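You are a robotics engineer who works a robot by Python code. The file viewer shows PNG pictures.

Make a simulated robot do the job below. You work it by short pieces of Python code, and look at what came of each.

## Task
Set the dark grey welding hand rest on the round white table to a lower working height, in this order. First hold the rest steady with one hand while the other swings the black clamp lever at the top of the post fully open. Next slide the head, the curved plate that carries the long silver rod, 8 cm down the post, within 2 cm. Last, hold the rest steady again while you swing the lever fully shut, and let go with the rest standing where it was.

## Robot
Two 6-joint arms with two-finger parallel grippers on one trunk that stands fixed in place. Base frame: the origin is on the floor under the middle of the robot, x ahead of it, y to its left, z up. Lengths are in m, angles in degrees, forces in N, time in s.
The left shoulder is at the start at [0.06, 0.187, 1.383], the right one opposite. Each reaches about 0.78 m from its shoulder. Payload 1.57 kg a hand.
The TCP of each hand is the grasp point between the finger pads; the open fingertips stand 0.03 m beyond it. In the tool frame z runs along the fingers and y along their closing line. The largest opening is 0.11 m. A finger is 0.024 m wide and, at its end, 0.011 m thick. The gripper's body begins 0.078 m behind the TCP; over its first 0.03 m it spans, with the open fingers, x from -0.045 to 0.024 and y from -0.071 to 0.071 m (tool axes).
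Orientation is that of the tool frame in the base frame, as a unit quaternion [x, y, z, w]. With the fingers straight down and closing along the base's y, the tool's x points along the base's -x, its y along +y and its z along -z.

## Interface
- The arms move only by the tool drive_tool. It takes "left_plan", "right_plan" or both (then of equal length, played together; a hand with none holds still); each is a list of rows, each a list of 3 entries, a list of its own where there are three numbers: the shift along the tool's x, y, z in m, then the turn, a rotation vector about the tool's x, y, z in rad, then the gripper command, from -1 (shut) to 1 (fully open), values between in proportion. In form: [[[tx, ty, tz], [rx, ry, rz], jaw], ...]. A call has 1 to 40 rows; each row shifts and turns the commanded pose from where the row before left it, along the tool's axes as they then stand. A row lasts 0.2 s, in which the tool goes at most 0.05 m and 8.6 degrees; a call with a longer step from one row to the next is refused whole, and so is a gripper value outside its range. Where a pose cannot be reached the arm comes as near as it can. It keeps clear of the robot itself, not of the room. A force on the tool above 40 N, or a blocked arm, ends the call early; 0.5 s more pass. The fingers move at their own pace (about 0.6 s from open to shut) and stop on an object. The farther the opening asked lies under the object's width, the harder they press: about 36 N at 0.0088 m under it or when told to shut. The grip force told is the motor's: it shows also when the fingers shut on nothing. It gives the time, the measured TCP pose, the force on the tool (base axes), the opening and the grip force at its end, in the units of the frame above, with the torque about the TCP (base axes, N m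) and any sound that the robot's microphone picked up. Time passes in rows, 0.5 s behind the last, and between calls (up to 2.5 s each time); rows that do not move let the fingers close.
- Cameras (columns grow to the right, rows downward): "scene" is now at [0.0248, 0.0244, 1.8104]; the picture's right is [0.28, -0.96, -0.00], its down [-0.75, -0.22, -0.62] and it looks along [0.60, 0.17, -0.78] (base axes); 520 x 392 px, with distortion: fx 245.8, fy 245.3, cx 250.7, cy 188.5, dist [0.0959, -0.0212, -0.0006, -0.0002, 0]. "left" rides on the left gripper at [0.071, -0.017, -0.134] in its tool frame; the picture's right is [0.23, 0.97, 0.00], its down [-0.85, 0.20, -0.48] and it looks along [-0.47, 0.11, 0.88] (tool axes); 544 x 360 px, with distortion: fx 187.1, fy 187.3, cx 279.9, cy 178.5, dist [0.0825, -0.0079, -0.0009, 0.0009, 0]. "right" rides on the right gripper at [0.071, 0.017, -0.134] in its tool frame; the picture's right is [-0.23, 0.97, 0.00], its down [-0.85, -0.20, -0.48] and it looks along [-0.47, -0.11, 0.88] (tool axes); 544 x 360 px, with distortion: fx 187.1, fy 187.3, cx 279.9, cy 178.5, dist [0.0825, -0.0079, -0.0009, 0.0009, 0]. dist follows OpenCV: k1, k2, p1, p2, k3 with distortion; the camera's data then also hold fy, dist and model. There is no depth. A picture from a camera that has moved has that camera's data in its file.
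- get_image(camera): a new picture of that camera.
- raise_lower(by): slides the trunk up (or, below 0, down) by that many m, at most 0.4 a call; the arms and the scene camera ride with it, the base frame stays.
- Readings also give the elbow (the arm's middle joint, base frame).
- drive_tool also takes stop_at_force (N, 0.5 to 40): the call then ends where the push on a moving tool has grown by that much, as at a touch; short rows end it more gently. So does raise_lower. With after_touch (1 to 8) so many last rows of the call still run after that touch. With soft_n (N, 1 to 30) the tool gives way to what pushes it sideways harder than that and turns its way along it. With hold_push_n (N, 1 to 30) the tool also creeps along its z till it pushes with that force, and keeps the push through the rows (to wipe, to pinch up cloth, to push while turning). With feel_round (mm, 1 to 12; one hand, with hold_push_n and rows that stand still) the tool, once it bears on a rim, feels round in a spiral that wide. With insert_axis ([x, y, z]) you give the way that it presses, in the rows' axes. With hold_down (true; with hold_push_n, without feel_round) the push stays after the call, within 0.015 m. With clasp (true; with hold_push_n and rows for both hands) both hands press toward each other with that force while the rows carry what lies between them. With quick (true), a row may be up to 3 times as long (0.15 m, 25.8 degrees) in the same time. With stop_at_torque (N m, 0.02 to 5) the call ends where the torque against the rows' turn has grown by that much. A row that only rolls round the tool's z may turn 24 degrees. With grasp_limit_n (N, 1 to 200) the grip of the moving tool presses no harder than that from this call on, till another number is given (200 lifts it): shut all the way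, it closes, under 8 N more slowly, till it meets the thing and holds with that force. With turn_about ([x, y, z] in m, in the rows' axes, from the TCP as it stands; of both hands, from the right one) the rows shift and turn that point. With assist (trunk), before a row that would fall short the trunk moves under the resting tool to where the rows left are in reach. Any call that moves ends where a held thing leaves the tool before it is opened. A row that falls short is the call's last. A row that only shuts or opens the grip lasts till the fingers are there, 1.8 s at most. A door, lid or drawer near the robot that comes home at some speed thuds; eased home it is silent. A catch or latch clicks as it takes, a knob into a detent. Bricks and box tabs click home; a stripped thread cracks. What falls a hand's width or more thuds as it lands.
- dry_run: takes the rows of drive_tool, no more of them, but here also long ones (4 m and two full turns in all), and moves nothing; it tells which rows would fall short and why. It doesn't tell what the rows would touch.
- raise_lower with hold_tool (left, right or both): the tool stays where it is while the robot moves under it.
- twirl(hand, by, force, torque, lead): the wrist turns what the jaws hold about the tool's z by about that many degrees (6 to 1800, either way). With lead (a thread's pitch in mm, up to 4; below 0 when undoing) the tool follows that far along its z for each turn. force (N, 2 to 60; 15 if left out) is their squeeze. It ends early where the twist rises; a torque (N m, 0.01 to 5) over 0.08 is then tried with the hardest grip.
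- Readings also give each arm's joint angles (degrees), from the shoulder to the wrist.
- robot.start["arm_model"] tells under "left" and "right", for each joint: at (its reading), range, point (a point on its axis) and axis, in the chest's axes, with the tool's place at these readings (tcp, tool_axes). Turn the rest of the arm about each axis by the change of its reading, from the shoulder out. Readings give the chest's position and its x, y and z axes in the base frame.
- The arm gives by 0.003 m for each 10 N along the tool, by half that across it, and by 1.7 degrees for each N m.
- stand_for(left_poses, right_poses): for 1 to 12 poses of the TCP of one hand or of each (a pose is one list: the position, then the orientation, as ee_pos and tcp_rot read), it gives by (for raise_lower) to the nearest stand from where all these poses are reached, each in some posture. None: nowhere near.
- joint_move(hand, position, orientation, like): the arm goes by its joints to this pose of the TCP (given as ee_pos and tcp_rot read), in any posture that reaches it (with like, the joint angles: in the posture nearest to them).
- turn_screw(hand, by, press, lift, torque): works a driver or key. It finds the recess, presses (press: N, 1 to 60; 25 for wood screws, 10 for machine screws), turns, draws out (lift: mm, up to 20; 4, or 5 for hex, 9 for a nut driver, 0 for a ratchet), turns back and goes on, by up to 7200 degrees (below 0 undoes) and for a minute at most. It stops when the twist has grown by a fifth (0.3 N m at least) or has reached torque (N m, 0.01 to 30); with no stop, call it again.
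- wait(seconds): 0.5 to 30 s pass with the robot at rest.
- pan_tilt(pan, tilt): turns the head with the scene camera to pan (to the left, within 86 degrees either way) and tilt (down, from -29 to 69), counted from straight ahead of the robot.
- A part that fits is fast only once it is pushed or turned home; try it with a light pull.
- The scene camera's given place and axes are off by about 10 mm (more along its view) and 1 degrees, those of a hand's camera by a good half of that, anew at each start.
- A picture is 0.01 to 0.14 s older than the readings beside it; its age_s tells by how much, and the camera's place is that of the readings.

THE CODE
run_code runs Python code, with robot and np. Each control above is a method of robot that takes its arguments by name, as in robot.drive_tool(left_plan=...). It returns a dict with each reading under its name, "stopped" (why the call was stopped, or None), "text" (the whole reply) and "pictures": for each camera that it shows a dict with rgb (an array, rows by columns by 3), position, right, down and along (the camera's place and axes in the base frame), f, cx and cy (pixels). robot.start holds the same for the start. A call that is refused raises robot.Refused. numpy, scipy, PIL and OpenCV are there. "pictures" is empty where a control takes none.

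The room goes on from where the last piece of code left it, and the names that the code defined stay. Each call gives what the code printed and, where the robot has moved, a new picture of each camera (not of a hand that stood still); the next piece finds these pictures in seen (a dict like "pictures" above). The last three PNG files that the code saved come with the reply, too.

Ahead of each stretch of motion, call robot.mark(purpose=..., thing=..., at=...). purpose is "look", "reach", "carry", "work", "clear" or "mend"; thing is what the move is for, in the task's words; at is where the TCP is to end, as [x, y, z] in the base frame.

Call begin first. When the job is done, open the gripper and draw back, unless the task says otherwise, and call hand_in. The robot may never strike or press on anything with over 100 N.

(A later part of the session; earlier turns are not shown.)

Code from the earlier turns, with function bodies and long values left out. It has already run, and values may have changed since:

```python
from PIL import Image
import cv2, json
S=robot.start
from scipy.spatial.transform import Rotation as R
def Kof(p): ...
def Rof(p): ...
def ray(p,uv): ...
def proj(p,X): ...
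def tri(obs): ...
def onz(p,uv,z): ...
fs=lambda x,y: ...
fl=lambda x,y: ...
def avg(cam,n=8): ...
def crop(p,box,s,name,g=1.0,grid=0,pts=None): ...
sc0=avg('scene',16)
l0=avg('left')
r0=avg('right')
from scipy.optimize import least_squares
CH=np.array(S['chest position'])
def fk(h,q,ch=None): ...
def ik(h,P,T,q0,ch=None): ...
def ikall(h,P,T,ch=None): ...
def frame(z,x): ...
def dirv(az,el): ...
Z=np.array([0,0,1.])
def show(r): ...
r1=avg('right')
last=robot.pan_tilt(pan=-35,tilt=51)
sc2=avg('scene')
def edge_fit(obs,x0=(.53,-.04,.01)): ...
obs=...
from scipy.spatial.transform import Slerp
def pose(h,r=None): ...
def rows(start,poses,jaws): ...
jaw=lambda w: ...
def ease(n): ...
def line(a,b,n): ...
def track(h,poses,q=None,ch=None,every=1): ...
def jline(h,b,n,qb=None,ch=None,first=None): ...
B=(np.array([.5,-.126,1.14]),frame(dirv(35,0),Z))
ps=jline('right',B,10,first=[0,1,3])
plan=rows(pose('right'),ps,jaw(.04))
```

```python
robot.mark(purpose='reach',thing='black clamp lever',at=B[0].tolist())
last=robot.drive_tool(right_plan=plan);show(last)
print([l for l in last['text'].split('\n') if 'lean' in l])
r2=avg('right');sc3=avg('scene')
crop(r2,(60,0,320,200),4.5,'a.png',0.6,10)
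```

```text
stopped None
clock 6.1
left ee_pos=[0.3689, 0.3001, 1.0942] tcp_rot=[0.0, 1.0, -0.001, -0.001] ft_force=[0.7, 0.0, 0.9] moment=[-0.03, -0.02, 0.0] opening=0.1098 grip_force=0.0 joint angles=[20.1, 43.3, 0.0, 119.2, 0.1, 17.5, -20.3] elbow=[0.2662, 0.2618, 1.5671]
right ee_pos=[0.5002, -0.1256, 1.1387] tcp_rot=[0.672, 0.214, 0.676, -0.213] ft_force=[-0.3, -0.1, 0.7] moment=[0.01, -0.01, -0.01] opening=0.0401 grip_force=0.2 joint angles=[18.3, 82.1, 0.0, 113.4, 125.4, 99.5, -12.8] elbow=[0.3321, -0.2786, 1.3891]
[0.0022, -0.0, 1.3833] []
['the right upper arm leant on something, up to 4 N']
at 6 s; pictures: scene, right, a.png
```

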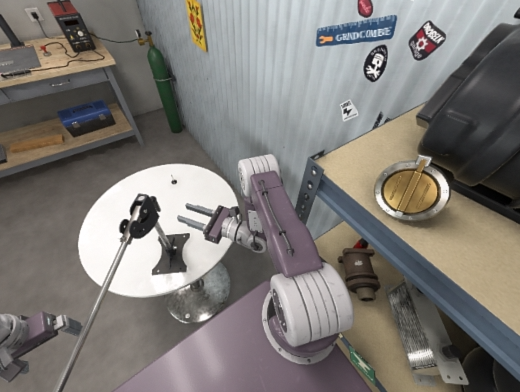

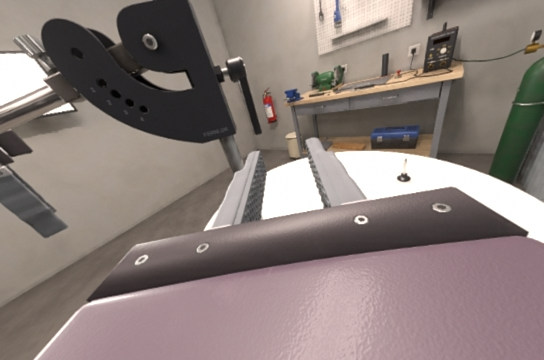

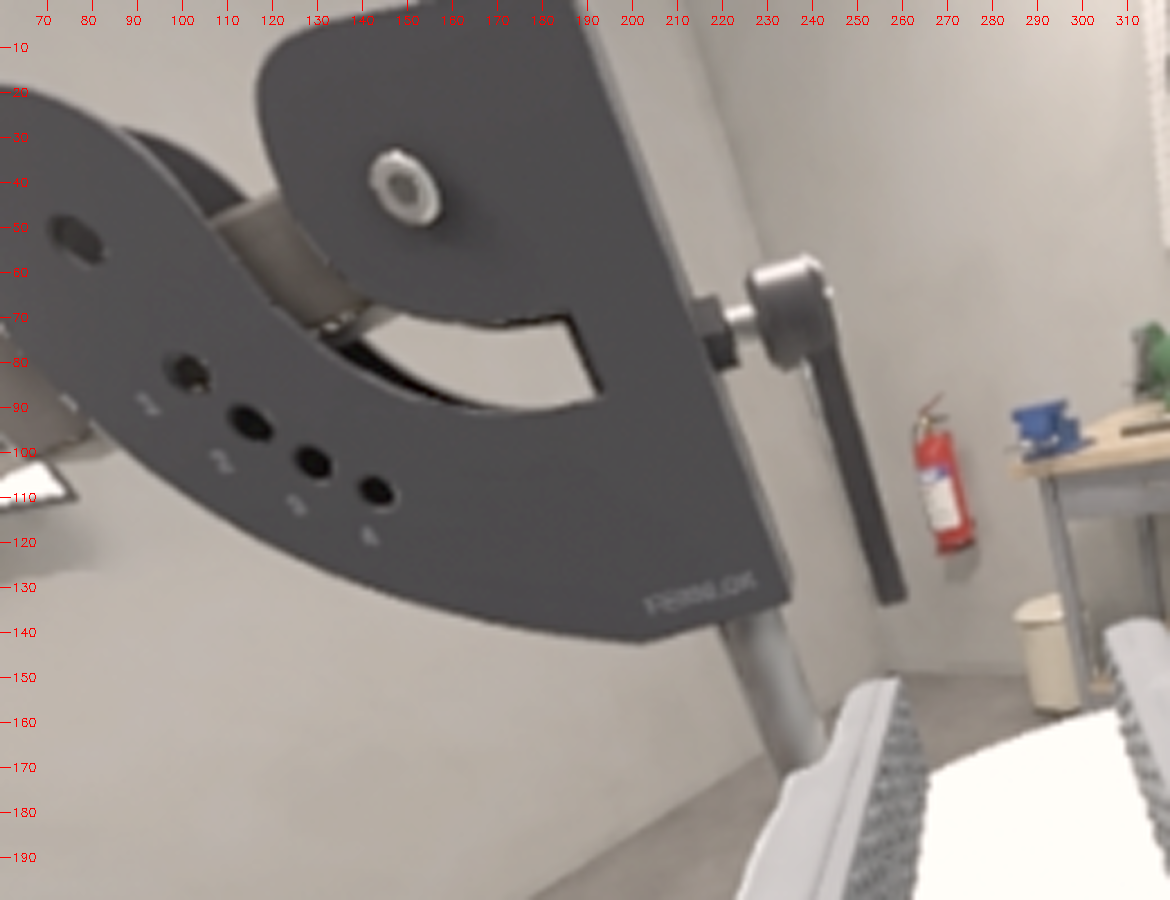

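```python
crop(r2,(195,45,285,150),10,'a.png',0.5,10)
def ortho(p,O,ex,ey,xr,yr,res,name,g=.6,step=.01):
    xs=np.arange(xr[0],xr[1],res);ys=np.arange(yr[1],yr[0],-res)
    X,Y=np.meshgrid(xs,ys);P=O+X.reshape(-1,1)*ex+Y.reshape(-1,1)*ey
    c=(P-p['position'])@Rof(p).T;x=c[:,0]/c[:,2];y=c[:,1]/c[:,2];k1,k2,p1,p2,_=p['dist'];rr=x*x+y*y
    d=1+k1*rr+k2*rr*rr
    u=p['f']*(x*d+2*p1*x*y+p2*(rr+2*x*x))+p['cx'];v=p['fy']*(y*d+p1*(rr+2*y*y)+2*p2*x*y)+p['cy']
    u[(c[:,2]<0)|(rr>4)]=-10
    a=(255*(p['rgb']/255.)**g).astype(np.uint8)
    a=cv2.remap(a,u.reshape(X.shape).astype('f4'),v.reshape(X.shape).astype('f4'),cv2.INTER_CUBIC)
    for t in np.arange(np.ceil(xr[0]/step),xr[1]/step):
        i=int((t*step-xr[0])/res);cv2.line(a,(i,0),(i,10),(255,0,0),1);cv2.putText(a,'%d'%round(t*step*1000),(i-12,24),0,.4,(255,0,0),1)
    for t in np.arange(np.ceil(yr[0]/step),yr[1]/step):
        i=int((yr[1]-t*step)/res);cv2.line(a,(0,i),(10,i),(255,0,0),1);cv2.putText(a,'%d'%round(t*step*1000),(12,i+4),0,.4,(255,0,0),1)
    Image.fromarray(a).save(name)
obs2=obs+[(r2,(221,141),1),(r2,(233,169),1),(r2,(234,137),-1),(r2,(243,161),-1)]
print(edge_fit(obs2))
print('bolt',tri([(r2,(149,41)),(sc2,(145.5,210.3)),(sc0,(314,193.8))]))
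print('hub',tri([(r2,(235.5,69)),(sc2,(152.5,198.5)),(sc0,(325,188.5))]))
print('tip',tri([(r2,(258,133)),(sc2,(158,210.5)),(sc0,(320.5,200.5))]))
bk=dirv(-37,0);fw=dirv(53,0)
ortho(r2,np.array([.5345,-.03,0]),bk,Z,(-.14,.08),(1.1,1.28),.0002,'b.png')
```

```text
(array([ 0.5352, -0.0287,  0.0085]), array([-0.002 , -0.0011, -0.0007, -0.0001, -0.0004, -0.0016, -0.    ,
        0.0009, -0.0004,  0.0001,  0.0017,  0.0028,  0.0005,  0.001 ]))
bolt (array([ 0.4917, -0.0325,  1.2464]), [[-4.9, 7.9], [-0.2, -1.6], [0.8, -0.6]])
hub (array([ 0.5423, -0.0636,  1.2194]), [[-3.5, 4.9], [0.2, -1.3], [0.5, -0.3]])
tip (array([ 0.5447, -0.0632,  1.1562]), [[-4.5, 5.6], [0.5, -1.8], [0.3, -0.8]])
at 6 s; pictures: a.png, b.png
```

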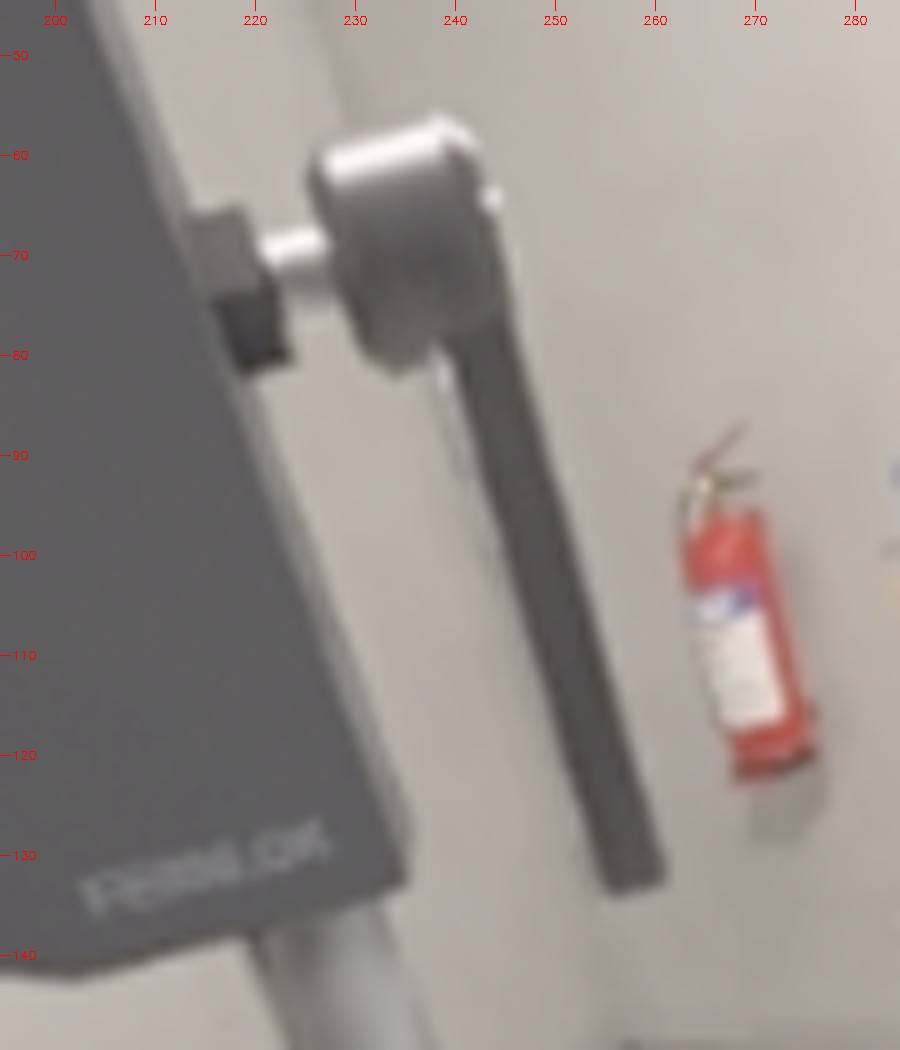

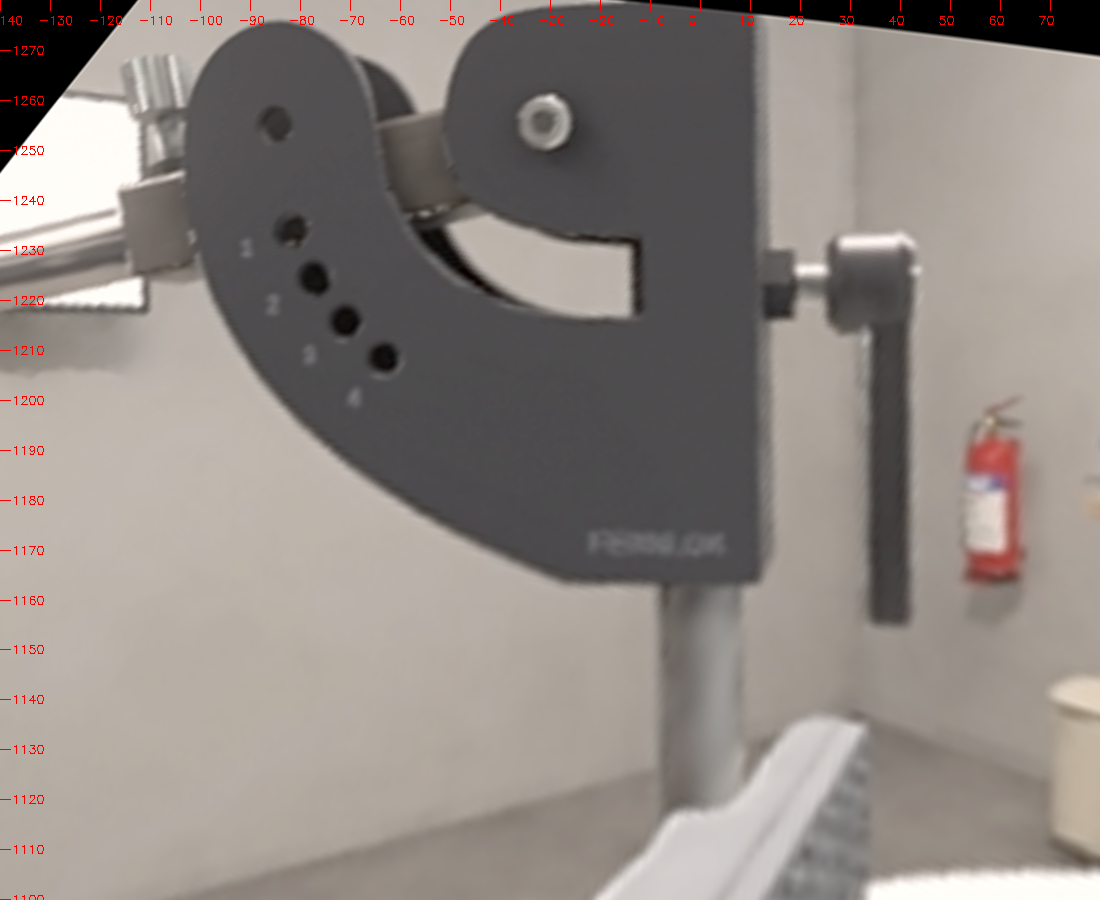

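```python
crop(r2,(190,125,390,245),6,'a.png',0.9,10)
crop(sc3,(165,185,275,265),10,'b.png',0.8,10)
crop(r2,(0,0,120,250),4,'c.png',0.8,10)
def onplane(p,uv,O,n):
    o,d=ray(p,uv);return o+d*((O-o)@n)/(d@n)
PO=np.array([.535,-.029,0])
for az in (-37,-40,-43):
    n=dirv(az+90,0)
    print(az,'rod end?',onplane(r1,(126,4),PO,n),'sc',onplane(sc0,(186,265),PO+[0,-.008,0],n),'r2',onplane(r2,(0,112),PO,n))
print('socket top',onplane(l0,fl(140,440),PO,dirv(-53,0)))
print(onz(sc0,(205,288),1.283),onz(sc0,(340,328),1.283),onz(sc2,(266,281),1.283))
```

```text
-37 rod end? [0.2264 0.2035 1.1685] sc [0.1901 0.2229 1.2674] r2 [0.411  0.0645 1.2263]
-40 rod end? [0.2093 0.2443 1.1644] sc [0.2046 0.2403 1.2199] r2 [0.4113 0.0748 1.2269]
-43 rod end? [0.1883 0.2943 1.1593] sc [0.2191 0.2576 1.1723] r2 [0.4118 0.0859 1.2276]
socket top [ 0.5334 -0.0302  0.9707]
[0.1522 0.1587 1.283 ] [ 0.1582 -0.1083  1.283 ] [ 0.1393 -0.175   1.283 ]
at 6 s; pictures: a.png, b.png, c.png
```

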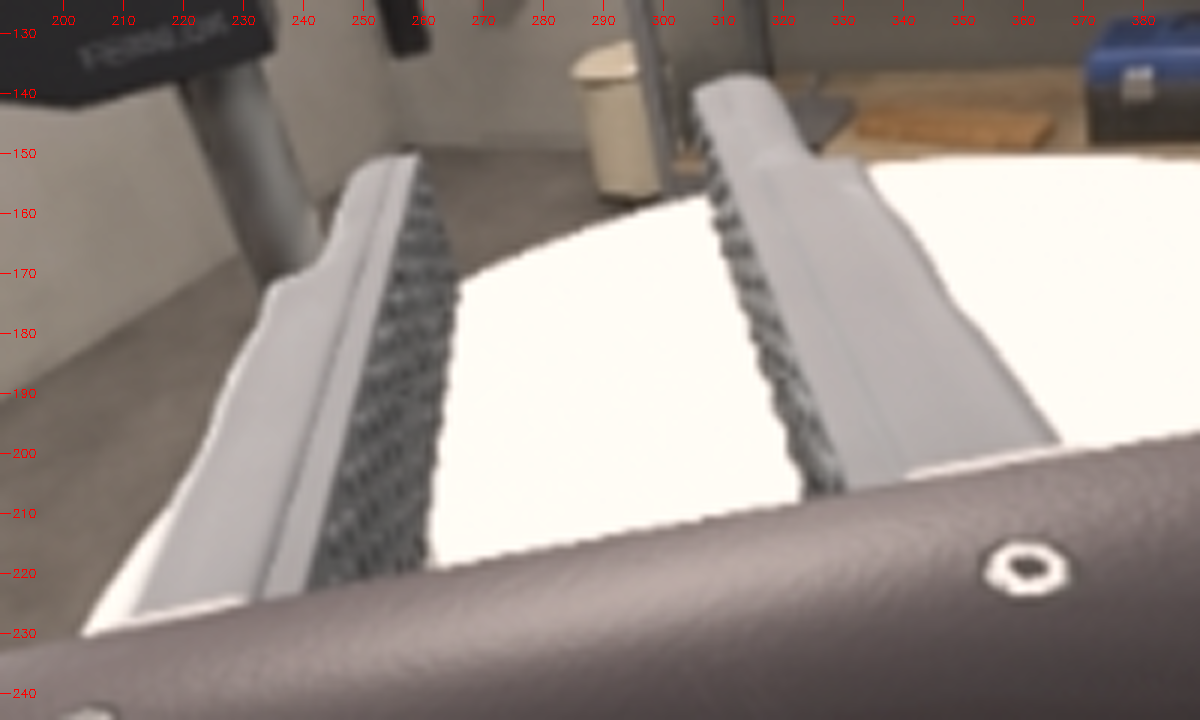

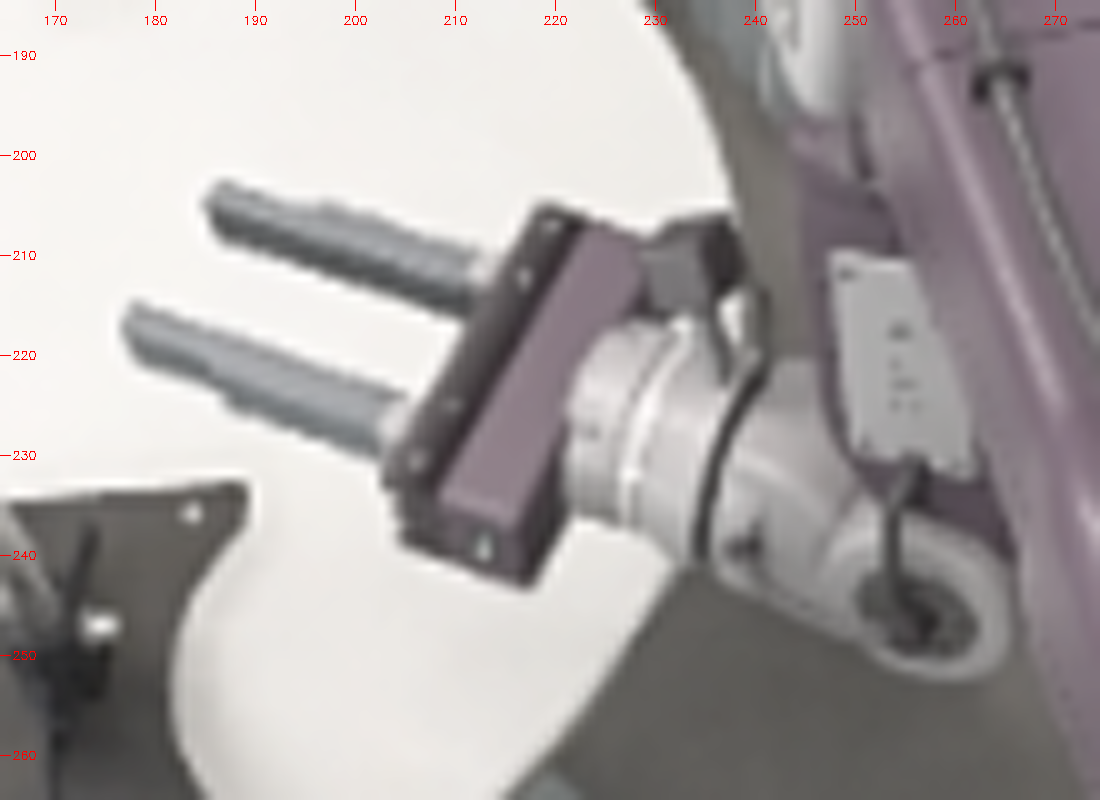

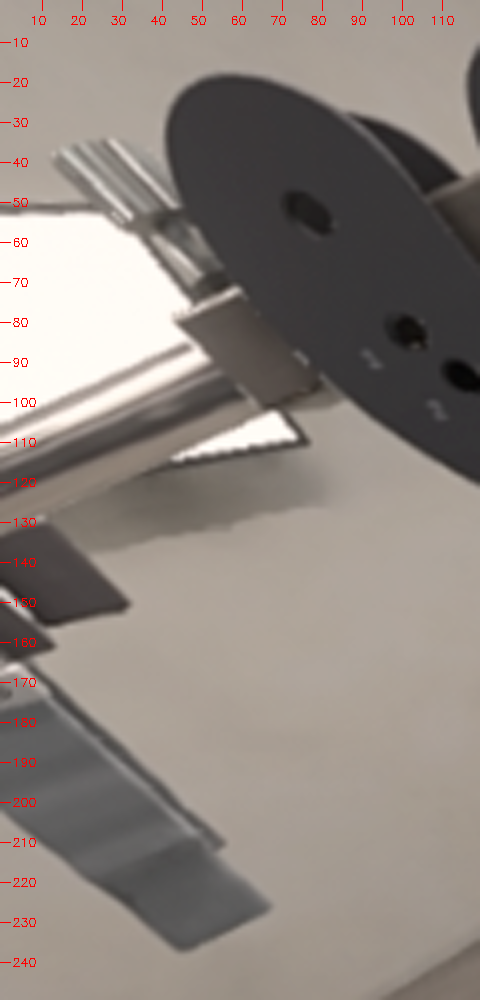

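```python
st_r2=last
P,T=pose('right')
ortho(r2,P+T[:,0]*.012,T[:,1],T[:,2],(-.06,.06),(-.06,.04),.00015,'a.png',1.0)
for w,p,st in ((.0401,r2,(P,T)),(.1101,r0,pose('right',S))):
    print(proj(p,[st[0]+st[1]@np.array(v) for v in ([.012,-w/2,.03],[-.012,-w/2,.03],[.012,w/2,.03],[-.012,w/2,.03])]))
print(T.T@(r2['position']-P),Rof(r2)@T)
crop(l0,(0,100,150,230),7,'b.png',0.7,10)
crop(sc0,(270,210,332,268),16,'c.png',0.7,10)
```

```text
[[254.8559 156.0389]
 [261.8378 178.0039]
 [296.9792 146.7418]
 [301.4759 169.8408]]
[[221.6964 164.1383]
 [230.6389 185.2532]
 [338.4818 138.2278]
 [340.4271 162.5652]]
[ 0.0706  0.018  -0.1344] [[-0.2264  0.974   0.0019]
 [-0.8553 -0.1978 -0.4787]
 [-0.4659 -0.11    0.878 ]]
at 6 s; pictures: a.png, b.png, c.png
```

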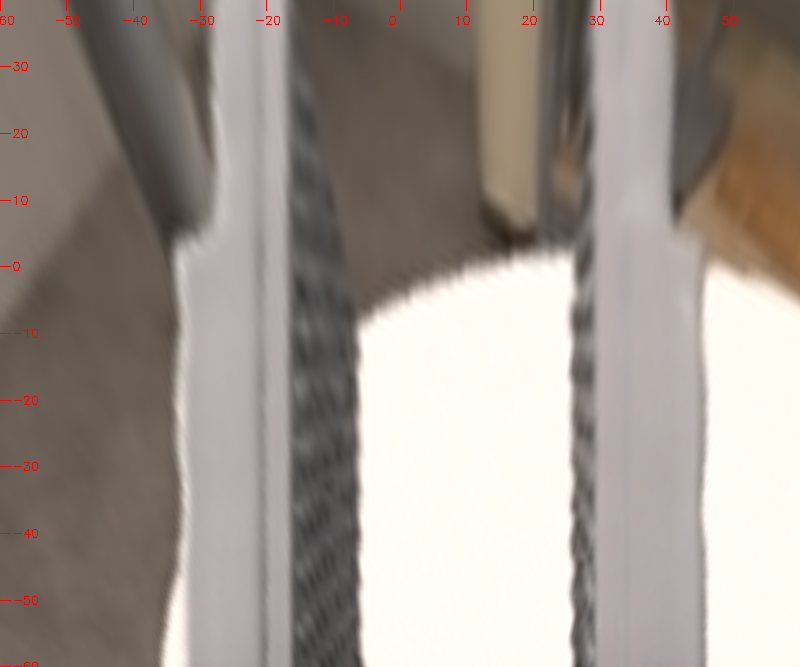

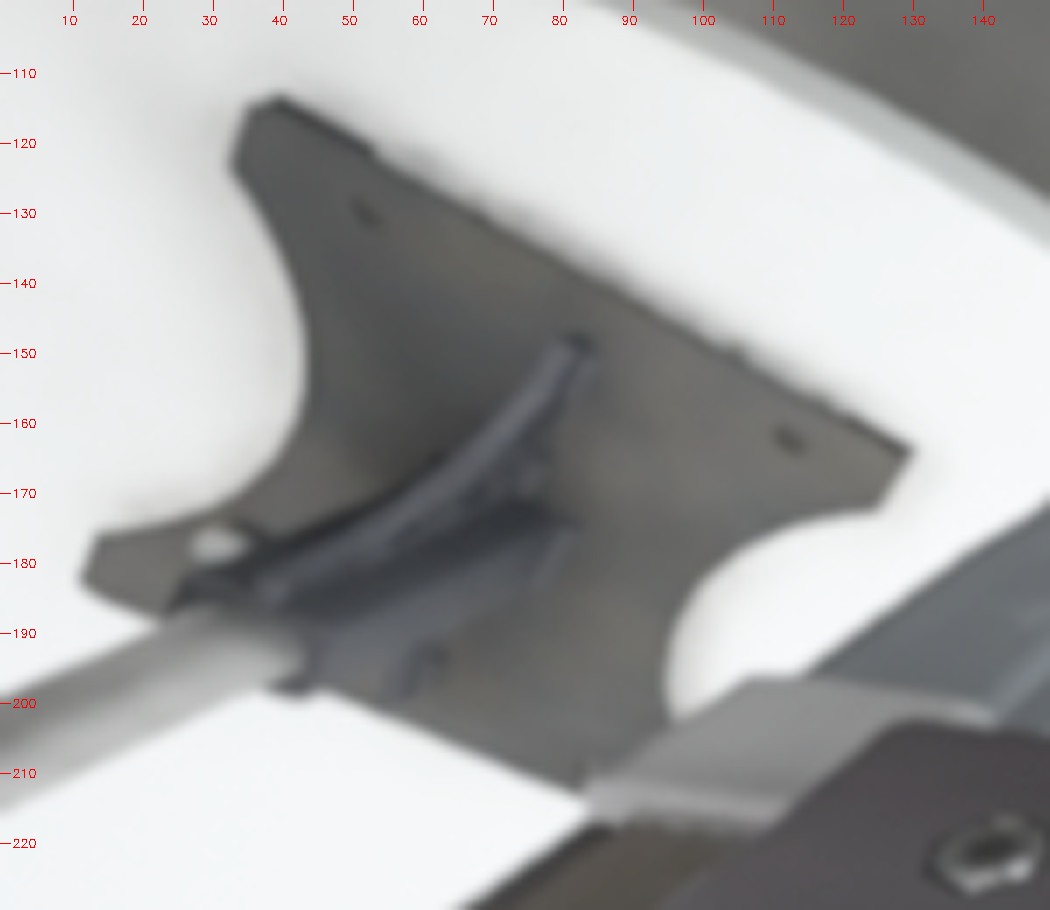

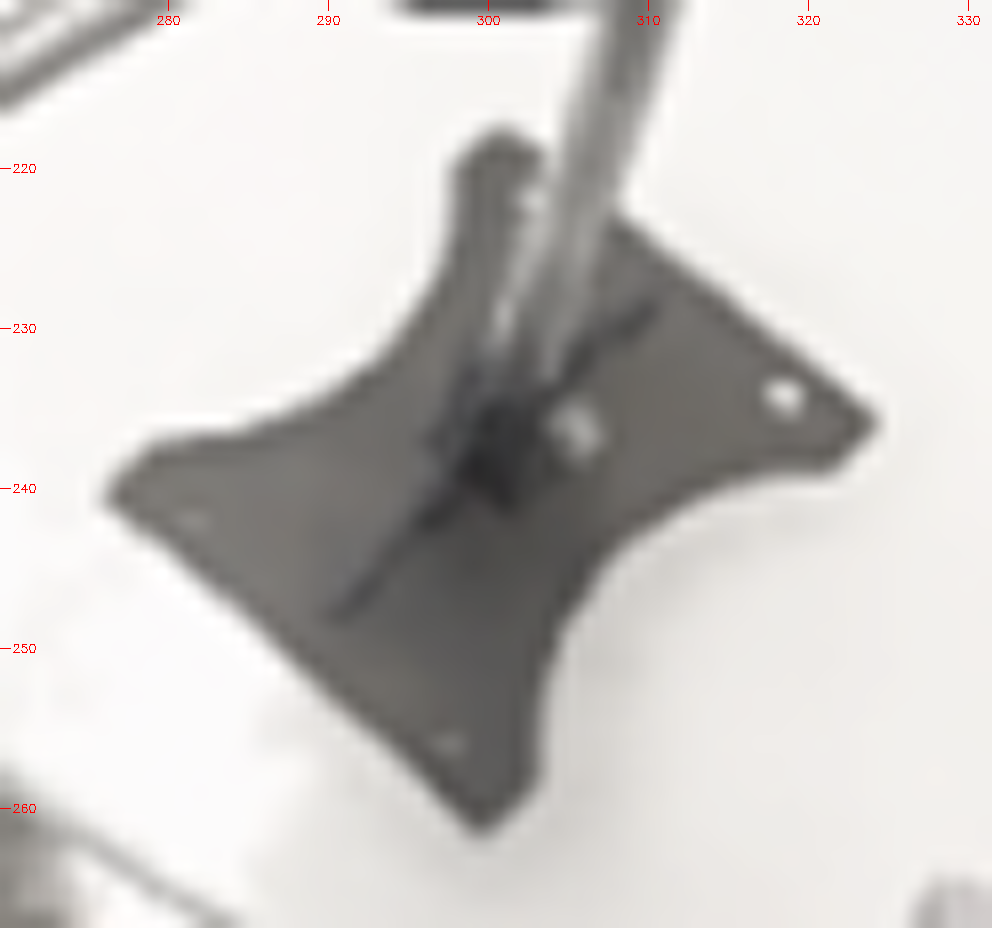

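```python
crop(l0,(170,110,370,220),6,'a.png',0.8,10)
crop(r1,(180,110,380,220),6,'b.png',0.8,10)
crop(sc3,(140,222,200,282),16,'c.png',0.7,10)
P,T=pose('left',S);w=.1098
print(proj(l0,[P+T@np.array(v) for v in ([.012,-w/2,.03],[-.012,-w/2,.03],[.012,w/2,.03],[-.012,w/2,.03])]))
```

```text
[[221.6242 139.298 ]
 [219.6286 163.5846]
 [338.3498 165.2557]
 [329.3304 186.384 ]]
at 6 s; pictures: a.png, b.png, c.png
```

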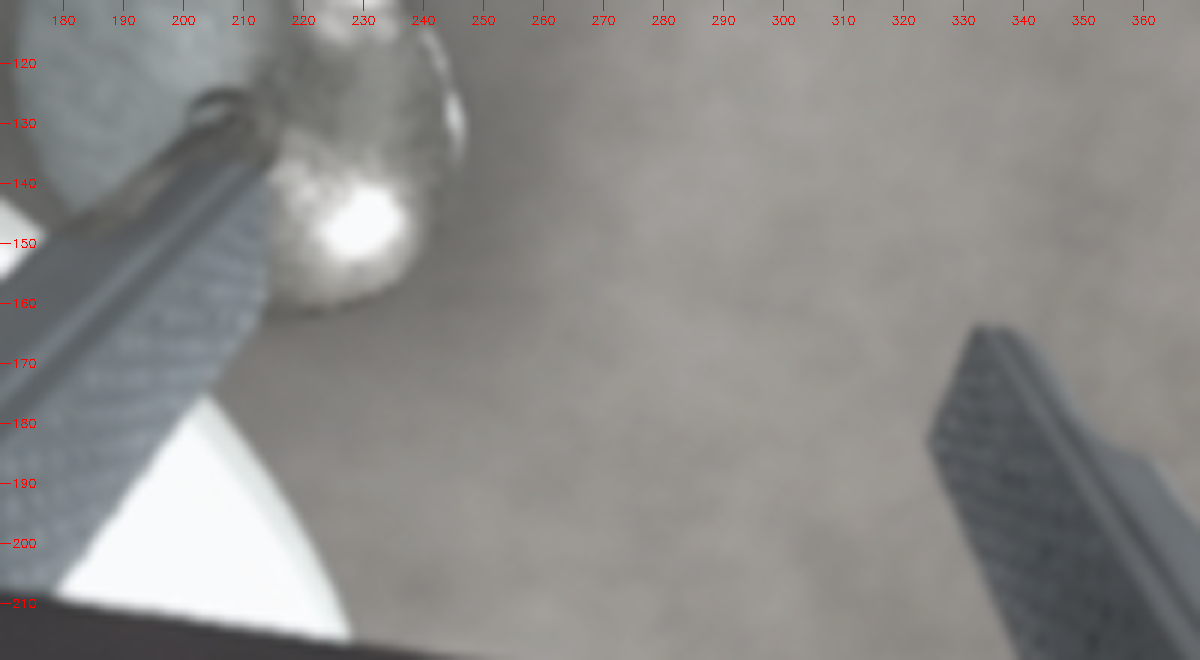

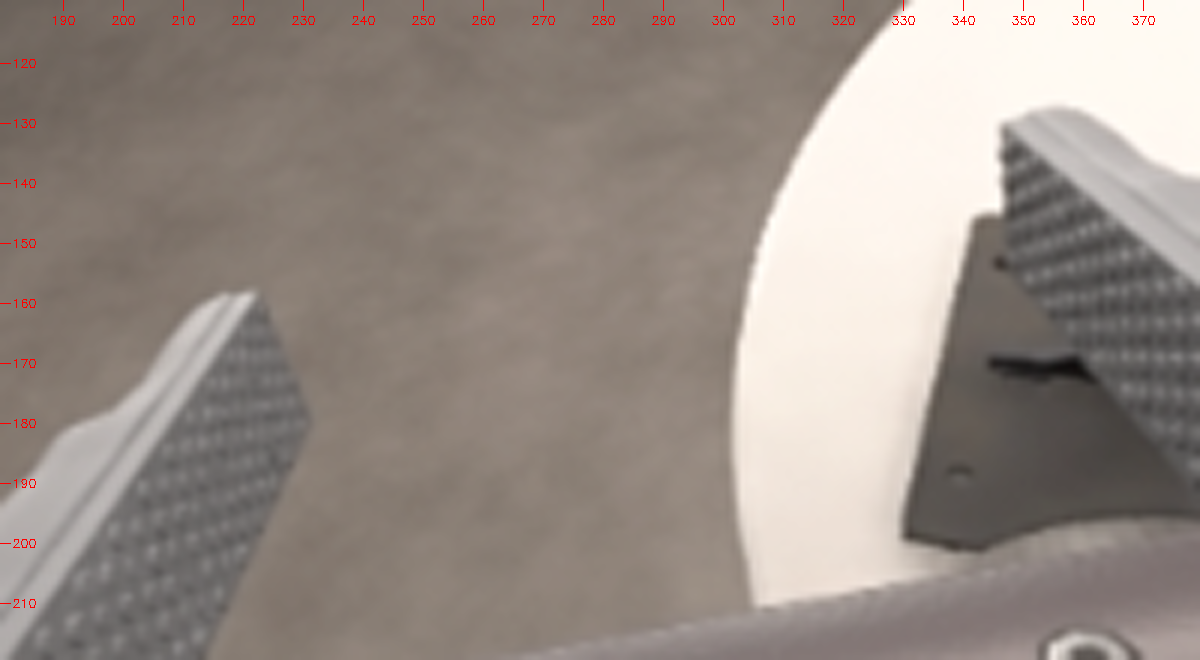

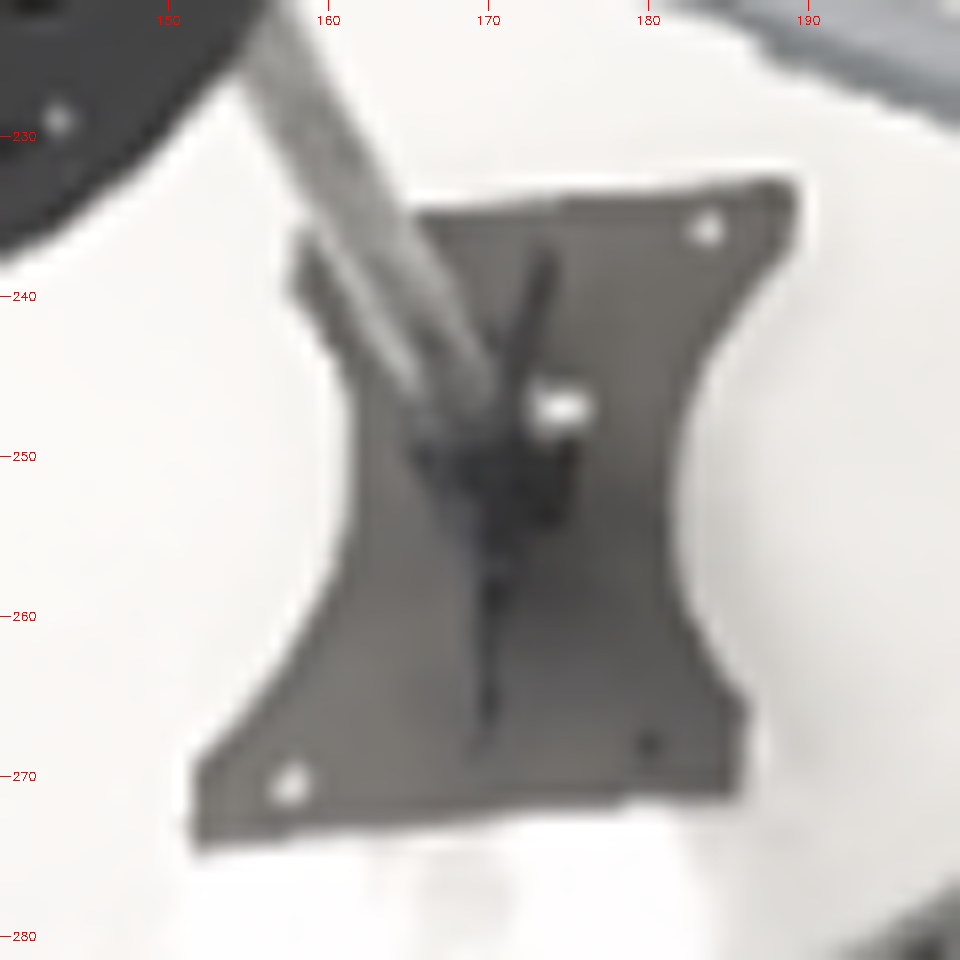

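```python
V={'sc0':('scene',sc0),'sc2':('scene',sc2),'sc3':('scene',sc3),'l0':('left',l0),'r0':('right',r0),'r1':('right',r1),'r2':('right',r2)}
CI={'scene':0,'left':1,'right':2}
def corr(p,c):
    q=dict(p);Rc=Rof(p);q['position']=np.array(p['position'])+Rc.T@c[:3]
    Rn=R.from_rotvec(c[3:]).as_matrix().T@Rc;q['right'],q['down'],q['along']=Rn;return q
def tp(st,v): return st[0]+st[1]@np.array(v)
pr0=pose('right',S);pl0=pose('left',S);pr2=pose('right',st_r2);pl2=pose('left',st_r2)
KN=[('r0',pr0,[.012,-.055,.03],(222,158.3)),('r0',pr0,[-.012,-.055,.03],(231.3,179.5)),('r0',pr0,[.012,.055,.03],(346,130)),('r0',pr0,[-.012,.055,.03],(347,154)),
    ('r2',pr2,[.012,-.02,.03],(259,150.3)),('r2',pr2,[-.012,-.02,.03],(266.3,172)),('r2',pr2,[.012,.02,.03],(304.8,139.5)),
    ('l0',pl0,[.012,-.055,.03],(214.5,137)),('l0',pl0,[-.012,-.055,.03],(213.5,161)),('l0',pl0,[.012,.055,.03],(332,163.3)),('l0',pl0,[-.012,.055,.03],(323.5,183)),
    ('sc3',pr2,[.012,-.025,.03],(178.3,215.3)),('sc3',pr2,[.012,.025,.03],(185.8,203.8)),
    ('r2',pl2,[.012,-.062,.03],(45,236.5)),('r2',pl2,[-.012,-.062,.03],(67.5,226))]
FE={'hA':{'sc0':(297.5,256),'sc3':(180,268),'l0':(52,130),'r1':(339.5,188.3)},
    'hB':{'sc0':(281.5,242),'sc3':(157.5,270.5),'l0':(112,162.3),'r1':(346.5,153.3)},
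    'hC':{'sc0':(318.5,234.3),'sc3':(183.7,235.8)},
    'cA':{'sc0':(299.6,261.7),'sc3':(185.8,271.2),'l0':(36,114),'r1':(330.2,198.5)},
    'cB':{'sc0':(275.8,240.3),'sc3':(151.2,274.5),'l0':(129.5,165),'r1':(341.7,145.3)},
    'cC':{'sc0':(324.6,235.8),'sc3':(189.2,232.6),'l0':(10.5,183)},
    'cD':{'sc0':(300.8,217),'r1':(448.5,153)},
    'bolt':{'r2':(149,41),'sc2':(145.5,210.3),'sc0':(314,193.8)},
    'hub':{'r2':(235.5,69),'sc2':(152.5,198.5),'sc0':(325,188.5)},
    'tip':{'r2':(258,133.5),'sc2':(158,210.5),'sc0':(320.5,200.5)},
    'h0':{'r2':(76.5,52.5),'sc2':(134.3,227.5),'sc0':(297.7,200)},
    'oil':{'r2':(404,178),'sc0':fs(688,275),'sc2':(174,181.3)},
    'ext':{'r2':(272,122),'sc0':(173,43)}}
PE=[('r1',(451,0),1),('r1',(427,61),1),('r1',(395,141),1),('r1',(486.5,0),-1),('r1',(457.5,54),-1),('r1',(408,148),-1),
    ('l0',(0,199),-1),('l0',(22,189),-1),('l0',(0,215.5),1),('l0',(36,198.5),1),
    ('r2',(219,139),1),('r2',(233,169),1),('r2',(232.5,136),-1),('r2',(243,161),-1)]
def BA():
    names=list(FE);x0=np.r_[np.zeros(18),.535,-.03,.009,np.concatenate([tri([(V[v][1],uv) for v,uv in FE[n].items()])[0] for n in names])]
    def f(x,rep=False):
        C={v:corr(p,x[6*CI[c]:6*CI[c]+6]) for v,(c,p) in V.items()};o=[]
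        o+=list(x[:18]/np.array([.007,.007,.012,.012,.012,.012]+[.004,.004,.007,.008,.008,.008]*2))
        for v,st,t,uv in KN:
            e=proj(C[v],tp(st,t))[0]-uv;o+=list(e/.8)
            if rep: print('kn',v,e.round(1),end=';')
        for i,n in enumerate(names):
            es=[proj(C[v],x[21+3*i:24+3*i])[0]-uv for v,uv in FE[n].items()]
            o+=list(np.concatenate(es)/.7)
            if rep: print('\n',n,x[21+3*i:24+3*i],np.round(es,1).tolist(),end='')
        for v,uv,s in PE:
            oo,d=ray(C[v],uv);n=np.cross(Z,d);n/=np.linalg.norm(n);o.append(((np.array([x[18],x[19],0])-oo)@n+s*x[20])/.001)
        return np.array(o)
    s=least_squares(f,x0,x_scale=.01,loss='soft_l1',f_scale=2);f(s.x,True);print('\n',s.x[:18].reshape(3,6),'post',s.x[18:21])
    return s.x[:18].reshape(3,6),s.x[18:21],{n:s.x[21+3*i:24+3*i] for i,n in enumerate(names)}
CAL,POST,FP=BA()
cc=lambda c,p:corr(p,CAL[CI[c]])
azof=lambda d:np.degrees(np.arctan2(d[1],d[0]))
print(azof(FP['cB']-FP['cA'])-90,azof(FP['cC']-FP['cA']),azof(FP['bolt']-FP['h0']),azof(FP['hub']-np.r_[POST[:2],0]))
```

```text
kn r0 [ 2.3 -0.7];kn r0 [2.2 0.2];kn r0 [-0.4  0. ];kn r0 [0.1 1.8];kn r2 [-0.4 -1.2];kn r2 [-0.7  0.1];kn r2 [-2.6 -0.3];kn l0 [ 0.2 -0.2];kn l0 [-0.3  0.4];kn l0 [ 0.  -0.7];kn l0 [-0.   0.8];kn sc3 [-1.2  0.1];kn sc3 [-0.5 -0.2];kn r2 [-0.2  0.6];kn r2 [ 0.3 -0.1];
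 hA [ 0.4559 -0.0234  0.9207] [[0.1, -0.4], [0.0, 0.1], [0.0, -0.2], [0.0, 0.0]]
 hB [0.4933 0.0467 0.9208] [[0.3, -0.1], [0.1, 0.1], [0.1, 0.0], [-0.1, -0.1]]
 hC [ 0.5749 -0.0886  0.9165] [[-0.0, 0.0], [-0.0, -0.0]]
 cA [ 0.4359 -0.0368  0.9195] [[0.6, -0.1], [-0.1, -0.5], [0.2, -0.4], [0.0, -0.3]]
 cB [0.4933 0.071  0.9188] [[0.0, 0.2], [-0.2, 0.1], [-0.0, -0.0], [0.1, -0.0]]
 cC [ 0.5727 -0.1129  0.9188] [[0.0, 0.4], [0.2, 0.3], [0.0, 0.3]]
 cD [ 0.6337 -0.0055  0.9188] [[-0.1, 0.1], [0.0, -0.0]]
 bolt [ 0.5033 -0.0145  1.2472] [[0.0, -0.0], [-0.0, 0.2], [0.1, -0.1]]
 hub [ 0.5592 -0.0452  1.2169] [[0.1, -0.1], [0.2, 0.2], [-0.5, 0.1]]
 tip [ 0.564  -0.0454  1.1481] [[0.0, -0.0], [0.5, -0.1], [-0.6, -0.2]]
 h0 [0.4654 0.0267 1.2488] [[-0.1, 0.1], [-0.1, -0.1], [0.3, -0.2]]
 oil [ 0.8736 -0.1706  0.9183] [[-0.1, 0.1], [0.2, -0.0], [0.0, -0.2]]
 ext [2.8198 1.8532 0.5748] [[-0.0, 0.0], [0.0, -0.0]]
 [[-0.0111 -0.0052 -0.0128  0.0088 -0.0086 -0.0186]
 [ 0.004   0.0021 -0.0004 -0.0015  0.0093  0.0053]
 [-0.0037  0.0044  0.0056 -0.0073 -0.0025  0.0006]] post [ 0.535  -0.0213  0.0087]
-28.033606225940396 -29.077959790255864 -47.35920828722382 -44.68009238745402
at 6 s; pictures: none, as the robot has not moved
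```

```python
AZ=-44.;PO=np.array([.535,-.021,0]);bk=dirv(AZ,0);fw=dirv(AZ+90,0)
def W(b,f,z): return PO+b*bk+f*fw+z*Z
def seg(a,b,r,step=.004):
    a,b=np.array(a,float),np.array(b,float);n=max(2,int(np.linalg.norm(b-a)/step)+1)
    return np.c_[np.linspace(a,b,n),np.full(n,r)]
HB,HZ=.036,1.217
def world(dz=0,th=0):
    o={}
    o['post']=seg(W(0,0,.92),W(0,0,1.27),.009)
    o['socket']=seg(W(0,0,.92),W(0,0,.975),.018)
    o['rod']=seg(W(-.1,0,1.23+dz),W(-.49,0,1.145+dz),.009)
    out=[(.012,1.158),(.012,1.27),(-.04,1.27),(-.048,1.25),(-.065,1.25),(-.08,1.268),(-.1,1.25),(-.09,1.21),(-.065,1.18),(-.026,1.158),(.012,1.158)]
    o['head']=np.vstack([seg(W(a[0],f,a[1]+dz),W(b[0],f,b[1]+dz),0,.003) for a,b in zip(out,out[1:]) for f in (-.014,-.007,0,.007,.014)])
    o['hub']=np.vstack([seg(W(HB-.011,.01*np.cos(a),HZ+dz+.01*np.sin(a)),W(HB+.005,.01*np.cos(a),HZ+dz+.01*np.sin(a)),0) for a in np.arange(0,6.28,.4)]+[seg(W(.012,0,HZ+dz),W(.026,0,HZ+dz),.007)])
    o['rack']=np.vstack([seg([.22,-.312,.5],[.22,-.312,1.5],0,.01),seg([.22,-.312,1.49],[-.1,-.312,1.49],0,.01)])
    return o
def boxes(h,w):
    cy=.017 if h=='right' else -.017
    b=[((-.045,-.06,-.135),(.024,.06,-.078)),((.05,cy-.022,-.165),(.098,cy+.022,-.12)),((-.04,-.04,-.2),(.04,.04,-.135)),((-.02,-w/2-.016,-.1),(.02,w/2+.016,-.072))]
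    b+=[((-.012,w/2,0),(.012,w/2+.011,.03)),((-.012,w/2,-.078),(.012,w/2+.016,0)),((-.012,-w/2-.011,0),(.012,-w/2,.03)),((-.012,-w/2-.016,-.078),(.012,-w/2,0))]
    return b
BN=['body','cam','flange','slide','tip+','fin+','tip-','fin-']
def dbox(L,lo,hi):
    d=np.maximum(np.array(lo)-L,L-np.array(hi));return np.linalg.norm(np.maximum(d,0),axis=1)+np.minimum(d.max(1),0)
def dseg(X,a,b):
    t=np.clip((X-a)@(b-a)/((b-a)@(b-a)),0,1);return np.linalg.norm(X-a-t[:,None]*(b-a),axis=1)
def clear(h,P,T,w,ob,q=None,ch=None):
    res={}
    for n,X in ob.items():
        L=(X[:,:3]-P)@T;c=[((dbox(L,*b)-X[:,3]).min(),bn) for b,bn in zip(boxes(h,w),BN)]
        if q is not None:
            pts=fk(h,q,ch)[2]
            for (i,j,r,bn) in ((1,3,.052,'upper'),(3,4,.055,'elbow'),(4,5,.05,'fore'),(5,6,.045,'wrist')):
                c.append(((dseg(X[:,:3],pts[i],pts[j])-r-X[:,3]).min(),bn))
        res[n]=min(c)
    return res
def check(h,ps,ws,ob,ch=None,q=None,every=3):
    ch=np.array(last['chest position']) if ch is None else ch
    qs=track(h,ps,q,ch,every);best={}
    if np.isscalar(ws): ws=[ws]*len(ps)
    for i,((p,t),qq,w) in enumerate(zip(ps,qs,ws)):
        for n,(d,bn) in clear(h,p,t,w,ob,qq,ch).items():
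            if n not in best or d<best[n][0]: best[n]=(round(float(d),4),bn,i)
    print(best);return qs
zl=dirv(-85,0)
BL=(W(0,0,1.11)-.135*zl,frame(zl,Z))
ps=line(pose('left'),BL,20)
_=check('left',ps,.07,world(),every=2)
GL=(W(0,0,1.025),frame(dirv(-85,-12),Z))
for dz in (0,-.05,-.1,-.18): print(dz,ikall('left',*GL,CH+dz*Z))
print(clear('left',*GL,.018,world(-.08)))
```

```text
0 [0.3733 0.2948 1.0947] [ 20  45   0 115   4  23 -21] 0.0 elb [0.272 0.264 1.562] wr [0.382 0.304 1.337]
2 [0.3852 0.2804 1.0959] [ 20  49   0 106  10  35 -21] 0.0 elb [0.283 0.268 1.547] wr [0.413 0.315 1.335]
4 [0.4002 0.2622 1.0974] [ 20  55   0  93  15  50 -17] 0.0 elb [0.297 0.275 1.521] wr [0.448 0.331 1.326]
6 [0.4177 0.2412 1.0992] [ 21  63   0  79  21  65 -11] 0.0 elb [0.312 0.284 1.483] wr [0.482 0.349 1.307]
8 [0.4364 0.2184 1.1011] [22 73  0 62 28 80 -2] 0.0 elb [0.323 0.292 1.435] wr [0.508 0.367 1.279]
10 [0.4557 0.1952 1.1031] [23 84  0 45 37 93  9] 0.0 elb [0.325 0.298 1.378] wr [0.524 0.381 1.245]
12 [0.4745 0.1724 1.105 ] [ 23  99   0  23  48 105  25] 0.0 elb [0.315 0.295 1.308] wr [0.529 0.386 1.207]
14 [0.4919 0.1514 1.1068] [ 23 106   0  14  60 106  37] 0.024 elb [0.304 0.291 1.272] wr [0.519 0.382 1.174]
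16 [0.507  0.1332 1.1083] [ 22 110   0  14  70 104  45] 0.029 elb [0.298 0.285 1.257] wr [0.509 0.372 1.145]
18 [0.5188 0.1188 1.1095] [ 21 112   0  14  77 103  50] 0.022 elb [0.294 0.279 1.244] wr [0.5   0.36  1.121]
19 [0.5232 0.1135 1.11  ] [ 21 113   0  14  80 102  51] 0.018 elb [0.292 0.276 1.24 ] wr [0.497 0.355 1.113]
{'post': (0.1017, 'tip+', 19), 'socket': (0.1475, 'tip+', 19), 'rod': (0.0187, 'elbow', 19), 'head': (0.0746, 'tip+', 19), 'hub': (0.1439, 'tip-', 19), 'rack': (0.458, 'upper', 0)}
0 []
-0.05 [[4, 99, 0, 44, 84, 80, 38]]
-0.1 [[4, 87, 0, 59, 84, 79, 35]]
-0.18 [[4, 72, 0, 72, 84, 79, 36]]
{'post': (np.float64(0.0), 'fin+'), 'socket': (np.float64(0.019988876018812125), 'tip+'), 'rod': (np.float64(0.05545347923153967), 'cam'), 'head': (np.float64(0.03394525996738504), 'fin+'), 'hub': (np.float64(0.09161204402137907), 'fin-'), 'rack': (np.float64(0.39375333824652853), 'tip+')}
at 6 s; pictures: none, as the robot has not moved
```

```python
def lever_pose(al,ga,r,tipd,th,dz=0):
    # al: angle between tool z and the handle; ga: yaw out of the lever plane; tipd: contact ahead of the TCP
    z=dirv(AZ+90+ga,al-90);T=frame(z,dirv(AZ+90+ga,al))
    P=W(HB,0,HZ+dz-r)-z*tipd
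    Rr=R.from_rotvec(bk*np.radians(th)).as_matrix();C=W(HB,0,HZ+dz)
    return C+Rr@(P-C),Rr@T
ob=world()
for al in (35,45,55):
  for ga in (0,15,30,45):
    w=.014*np.sin(np.radians(ga))+.0075*np.cos(np.radians(ga))
    s=''
    for dz in (-.08,-.15,-.22):
        q=np.array([5,50,0,80,110,40,0.]);ok=[]
        for th in range(0,136,15):
            q,e=ik('right',*lever_pose(al,ga,.054,.016,th),q,CH+dz*Z)
            ok.append(int(q[3]) if e<3e-3 else -1)
        s+=f'\n   {dz} {ok}'
    cl=[min((v[0],n,v[1]) for n,v in clear('right',*lever_pose(al,ga,.054,.016,th),w,ob).items()) for th in (0,15,30,60,90,105,120)]
    print(al,ga,[(int(c[0]*1000),c[1],c[2]) for c in cl],s)
```

```text
35 0 [(4, 'head', 'fin-'), (4, 'head', 'fin-'), (4, 'head', 'fin-'), (4, 'head', 'fin-'), (-9, 'post', 'body'), (-26, 'post', 'body'), (-33, 'post', 'body')] 
   -0.08 [97, 106, 111, 111, 105, 94, 78, -1, -1, -1]
   -0.15 [91, 103, 111, 113, 110, 103, 90, -1, -1, -1]
   -0.22 [80, 96, 106, 112, 112, 107, 97, -1, -1, -1]
35 15 [(3, 'head', 'fin-'), (3, 'head', 'fin-'), (3, 'head', 'fin-'), (5, 'head', 'fin-'), (-8, 'post', 'body'), (-13, 'post', 'body'), (-17, 'post', 'body')] 
   -0.08 [87, 97, 102, 102, 96, 86, 70, 44, -1, -1]
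   -0.15 [80, 93, 101, 104, 102, 94, 82, -1, 30, -1]
   -0.22 [69, 86, 96, 102, 103, 99, 89, 75, -1, -1]
35 30 [(0, 'head', 'tip-'), (2, 'head', 'tip-'), (4, 'head', 'fin-'), (6, 'head', 'fin-'), (9, 'hub', 'fin+'), (1, 'post', 'body'), (-6, 'post', 'body')] 
   -0.08 [73, 84, 90, 91, 87, 77, 62, 31, -1, -1]
   -0.15 [66, 80, 89, 93, 92, 85, 74, 56, -1, -1]
   -0.22 [52, 72, 84, 91, 92, 89, 81, 67, 43, -1]
35 45 [(0, 'head', 'tip-'), (0, 'head', 'tip-'), (5, 'head', 'tip-'), (9, 'head', 'fin-'), (9, 'hub', 'fin-'), (9, 'hub', 'fin-'), (8, 'post', 'body')] 
   -0.08 [53, 68, 77, 79, 77, 69, 55, 16, -1, -1]
   -0.15 [43, 63, 75, 80, 81, 76, 67, 49, -1, -1]
   -0.22 [-1, 52, 68, 77, 80, 79, 72, 60, 36, -1]
45 0 [(4, 'head', 'fin-'), (4, 'head', 'fin-'), (4, 'head', 'fin-'), (4, 'head', 'fin-'), (-21, 'post', 'body'), (-32, 'post', 'body'), (-21, 'post', 'body')] 
   -0.08 [106, 112, 113, 108, 98, 83, -1, -1, -1, -1]
   -0.15 [101, 110, 114, 113, 106, 94, -1, -1, -1, -1]
   -0.22 [93, 105, 112, 114, 110, 101, 87, -1, -1, -1]
45 15 [(3, 'head', 'tip-'), (4, 'head', 'fin-'), (4, 'head', 'fin-'), (6, 'head', 'fin-'), (-9, 'post', 'body'), (-13, 'post', 'body'), (-11, 'post', 'body')] 
   -0.08 [94, 100, 101, 97, 87, 72, 47, -1, -1, -1]
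   -0.15 [89, 98, 103, 101, 95, 83, 66, 36, -1, -1]
   -0.22 [81, 93, 100, 102, 99, 90, 76, -1, -1, -1]
45 30 [(0, 'head', 'tip-'), (2, 'head', 'tip-'), (6, 'head', 'fin-'), (8, 'head', 'fin-'), (12, 'post', 'body'), (2, 'post', 'body'), (5, 'post', 'body')] 
   -0.08 [77, 85, 87, 83, 75, 60, 28, -1, -1, -1]
   -0.15 [72, 83, 88, 88, 82, 72, 54, -1, -1, -1]
   -0.22 [62, 77, 85, 88, 85, 78, 64, 40, -1, -1]
45 45 [(0, 'head', 'tip-'), (0, 'head', 'tip-'), (5, 'head', 'tip-'), (11, 'head', 'fin-'), (16, 'hub', 'fin-'), (16, 'hub', 'fin-'), (16, 'hub', 'fin-')] 
   -0.08 [54, 65, 69, 68, 61, 46, -1, -1, -1, -1]
   -0.15 [47, 62, 69, 71, 68, 59, 40, -1, -1, -1]
   -0.22 [25, 53, 65, 70, 70, 64, 51, 14, -1, -1]
55 0 [(4, 'head', 'fin-'), (4, 'head', 'fin-'), (4, 'head', 'fin-'), (4, 'head', 'fin-'), (-33, 'post', 'body'), (-25, 'post', 'body'), (-12, 'post', 'flange')] 
   -0.08 [112, 114, 111, 102, 88, 68, 33, -1, -1, -1]
   -0.15 [110, 115, 115, 109, 98, 82, -1, -1, -1, -1]
   -0.22 [104, 112, 115, 113, 105, 92, -1, -1, -1, -1]
55 15 [(3, 'head', 'tip-'), (5, 'head', 'fin-'), (5, 'head', 'fin-'), (7, 'head', 'fin-'), (-10, 'post', 'body'), (-11, 'post', 'body'), (7, 'post', 'body')] 
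   -0.08 [98, 101, 97, 89, 74, 52, -1, -1, -1, -1]
   -0.15 [96, 101, 101, 96, 85, 69, 41, -1, -1, -1]
   -0.22 [90, 98, 102, 99, 92, 79, 59, -1, -1, -1]
55 30 [(0, 'head', 'tip-'), (2, 'head', 'tip-'), (7, 'head', 'tip-'), (10, 'head', 'fin-'), (12, 'post', 'body'), (6, 'post', 'body'), (20, 'post', 'body')] 
   -0.08 [79, 83, 81, 73, 58, 25, -1, -1, -1, -1]
   -0.15 [77, 83, 84, 80, 70, 52, -1, -1, -1, -1]
   -0.22 [70, 79, 84, 82, 76, 63, 39, -1, -1, -1]
55 45 [(0, 'head', 'tip-'), (0, 'head', 'tip-'), (5, 'head', 'tip-'), (13, 'head', 'fin-'), (22, 'hub', 'fin+'), (22, 'hub', 'fin+'), (22, 'hub', 'fin+')] 
   -0.08 [53, 59, 58, 51, 33, -1, -1, -1, -1, -1]
   -0.15 [49, 59, 62, 59, 49, 22, -1, -1, -1, -1]
   -0.22 [36, 53, 60, 60, 55, 41, -1, -1, -1, -1]
at 6 s; pictures: none, as the robot has not moved
```

```python
crop(r1,(80,0,270,70),6,'a.png',0.8,10)
crop(sc3,(240,240,460,392),5,'b.png',0.8,20)
print(onplane(cc('right',r1),(126,4),PO,fw),onplane(cc('scene',sc0),(186,265),PO,fw))
s3=cc('scene',sc3)
for uv in ((266,281),(115,391),(340,342),(373,391)): print(onz(s3,uv,1.283))
for uv in ((318,178),(519,330)): print('top shelf edge',onz(s3,uv,1.49))
for z in (.6,.8,1.0):
    print(z,onz(s3,(342,338),z),onz(s3,(386,391),z),onz(s3,(358,365),z))
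print(onz(cc('right',r0),(246,54),0))
```

```text
[0.1634 0.3379 1.146 ] [0.2228 0.2805 1.1577]
[ 0.1503 -0.1707  1.283 ]
[0.1495 0.1351 1.283 ]
[-0.0109 -0.2205  1.283 ]
[-0.0852 -0.2149  1.283 ]
top shelf edge [ 0.1959 -0.3068  1.49  ]
top shelf edge [-0.0977 -0.3293  1.49  ]
0.6 [-0.0397 -0.4694  0.6   ] [-0.2382 -0.4792  0.6   ] [-0.1337 -0.4536  0.6   ]
0.8 [-0.0306 -0.3988  0.8   ] [-0.1966 -0.407   0.8   ] [-0.1093 -0.3856  0.8   ]
1.0 [-0.0215 -0.3282  1.    ] [-0.1551 -0.3348  1.    ] [-0.0848 -0.3176  1.    ]
[ 0.218  -0.3172  0.    ]
at 6 s; pictures: a.png, b.png
```

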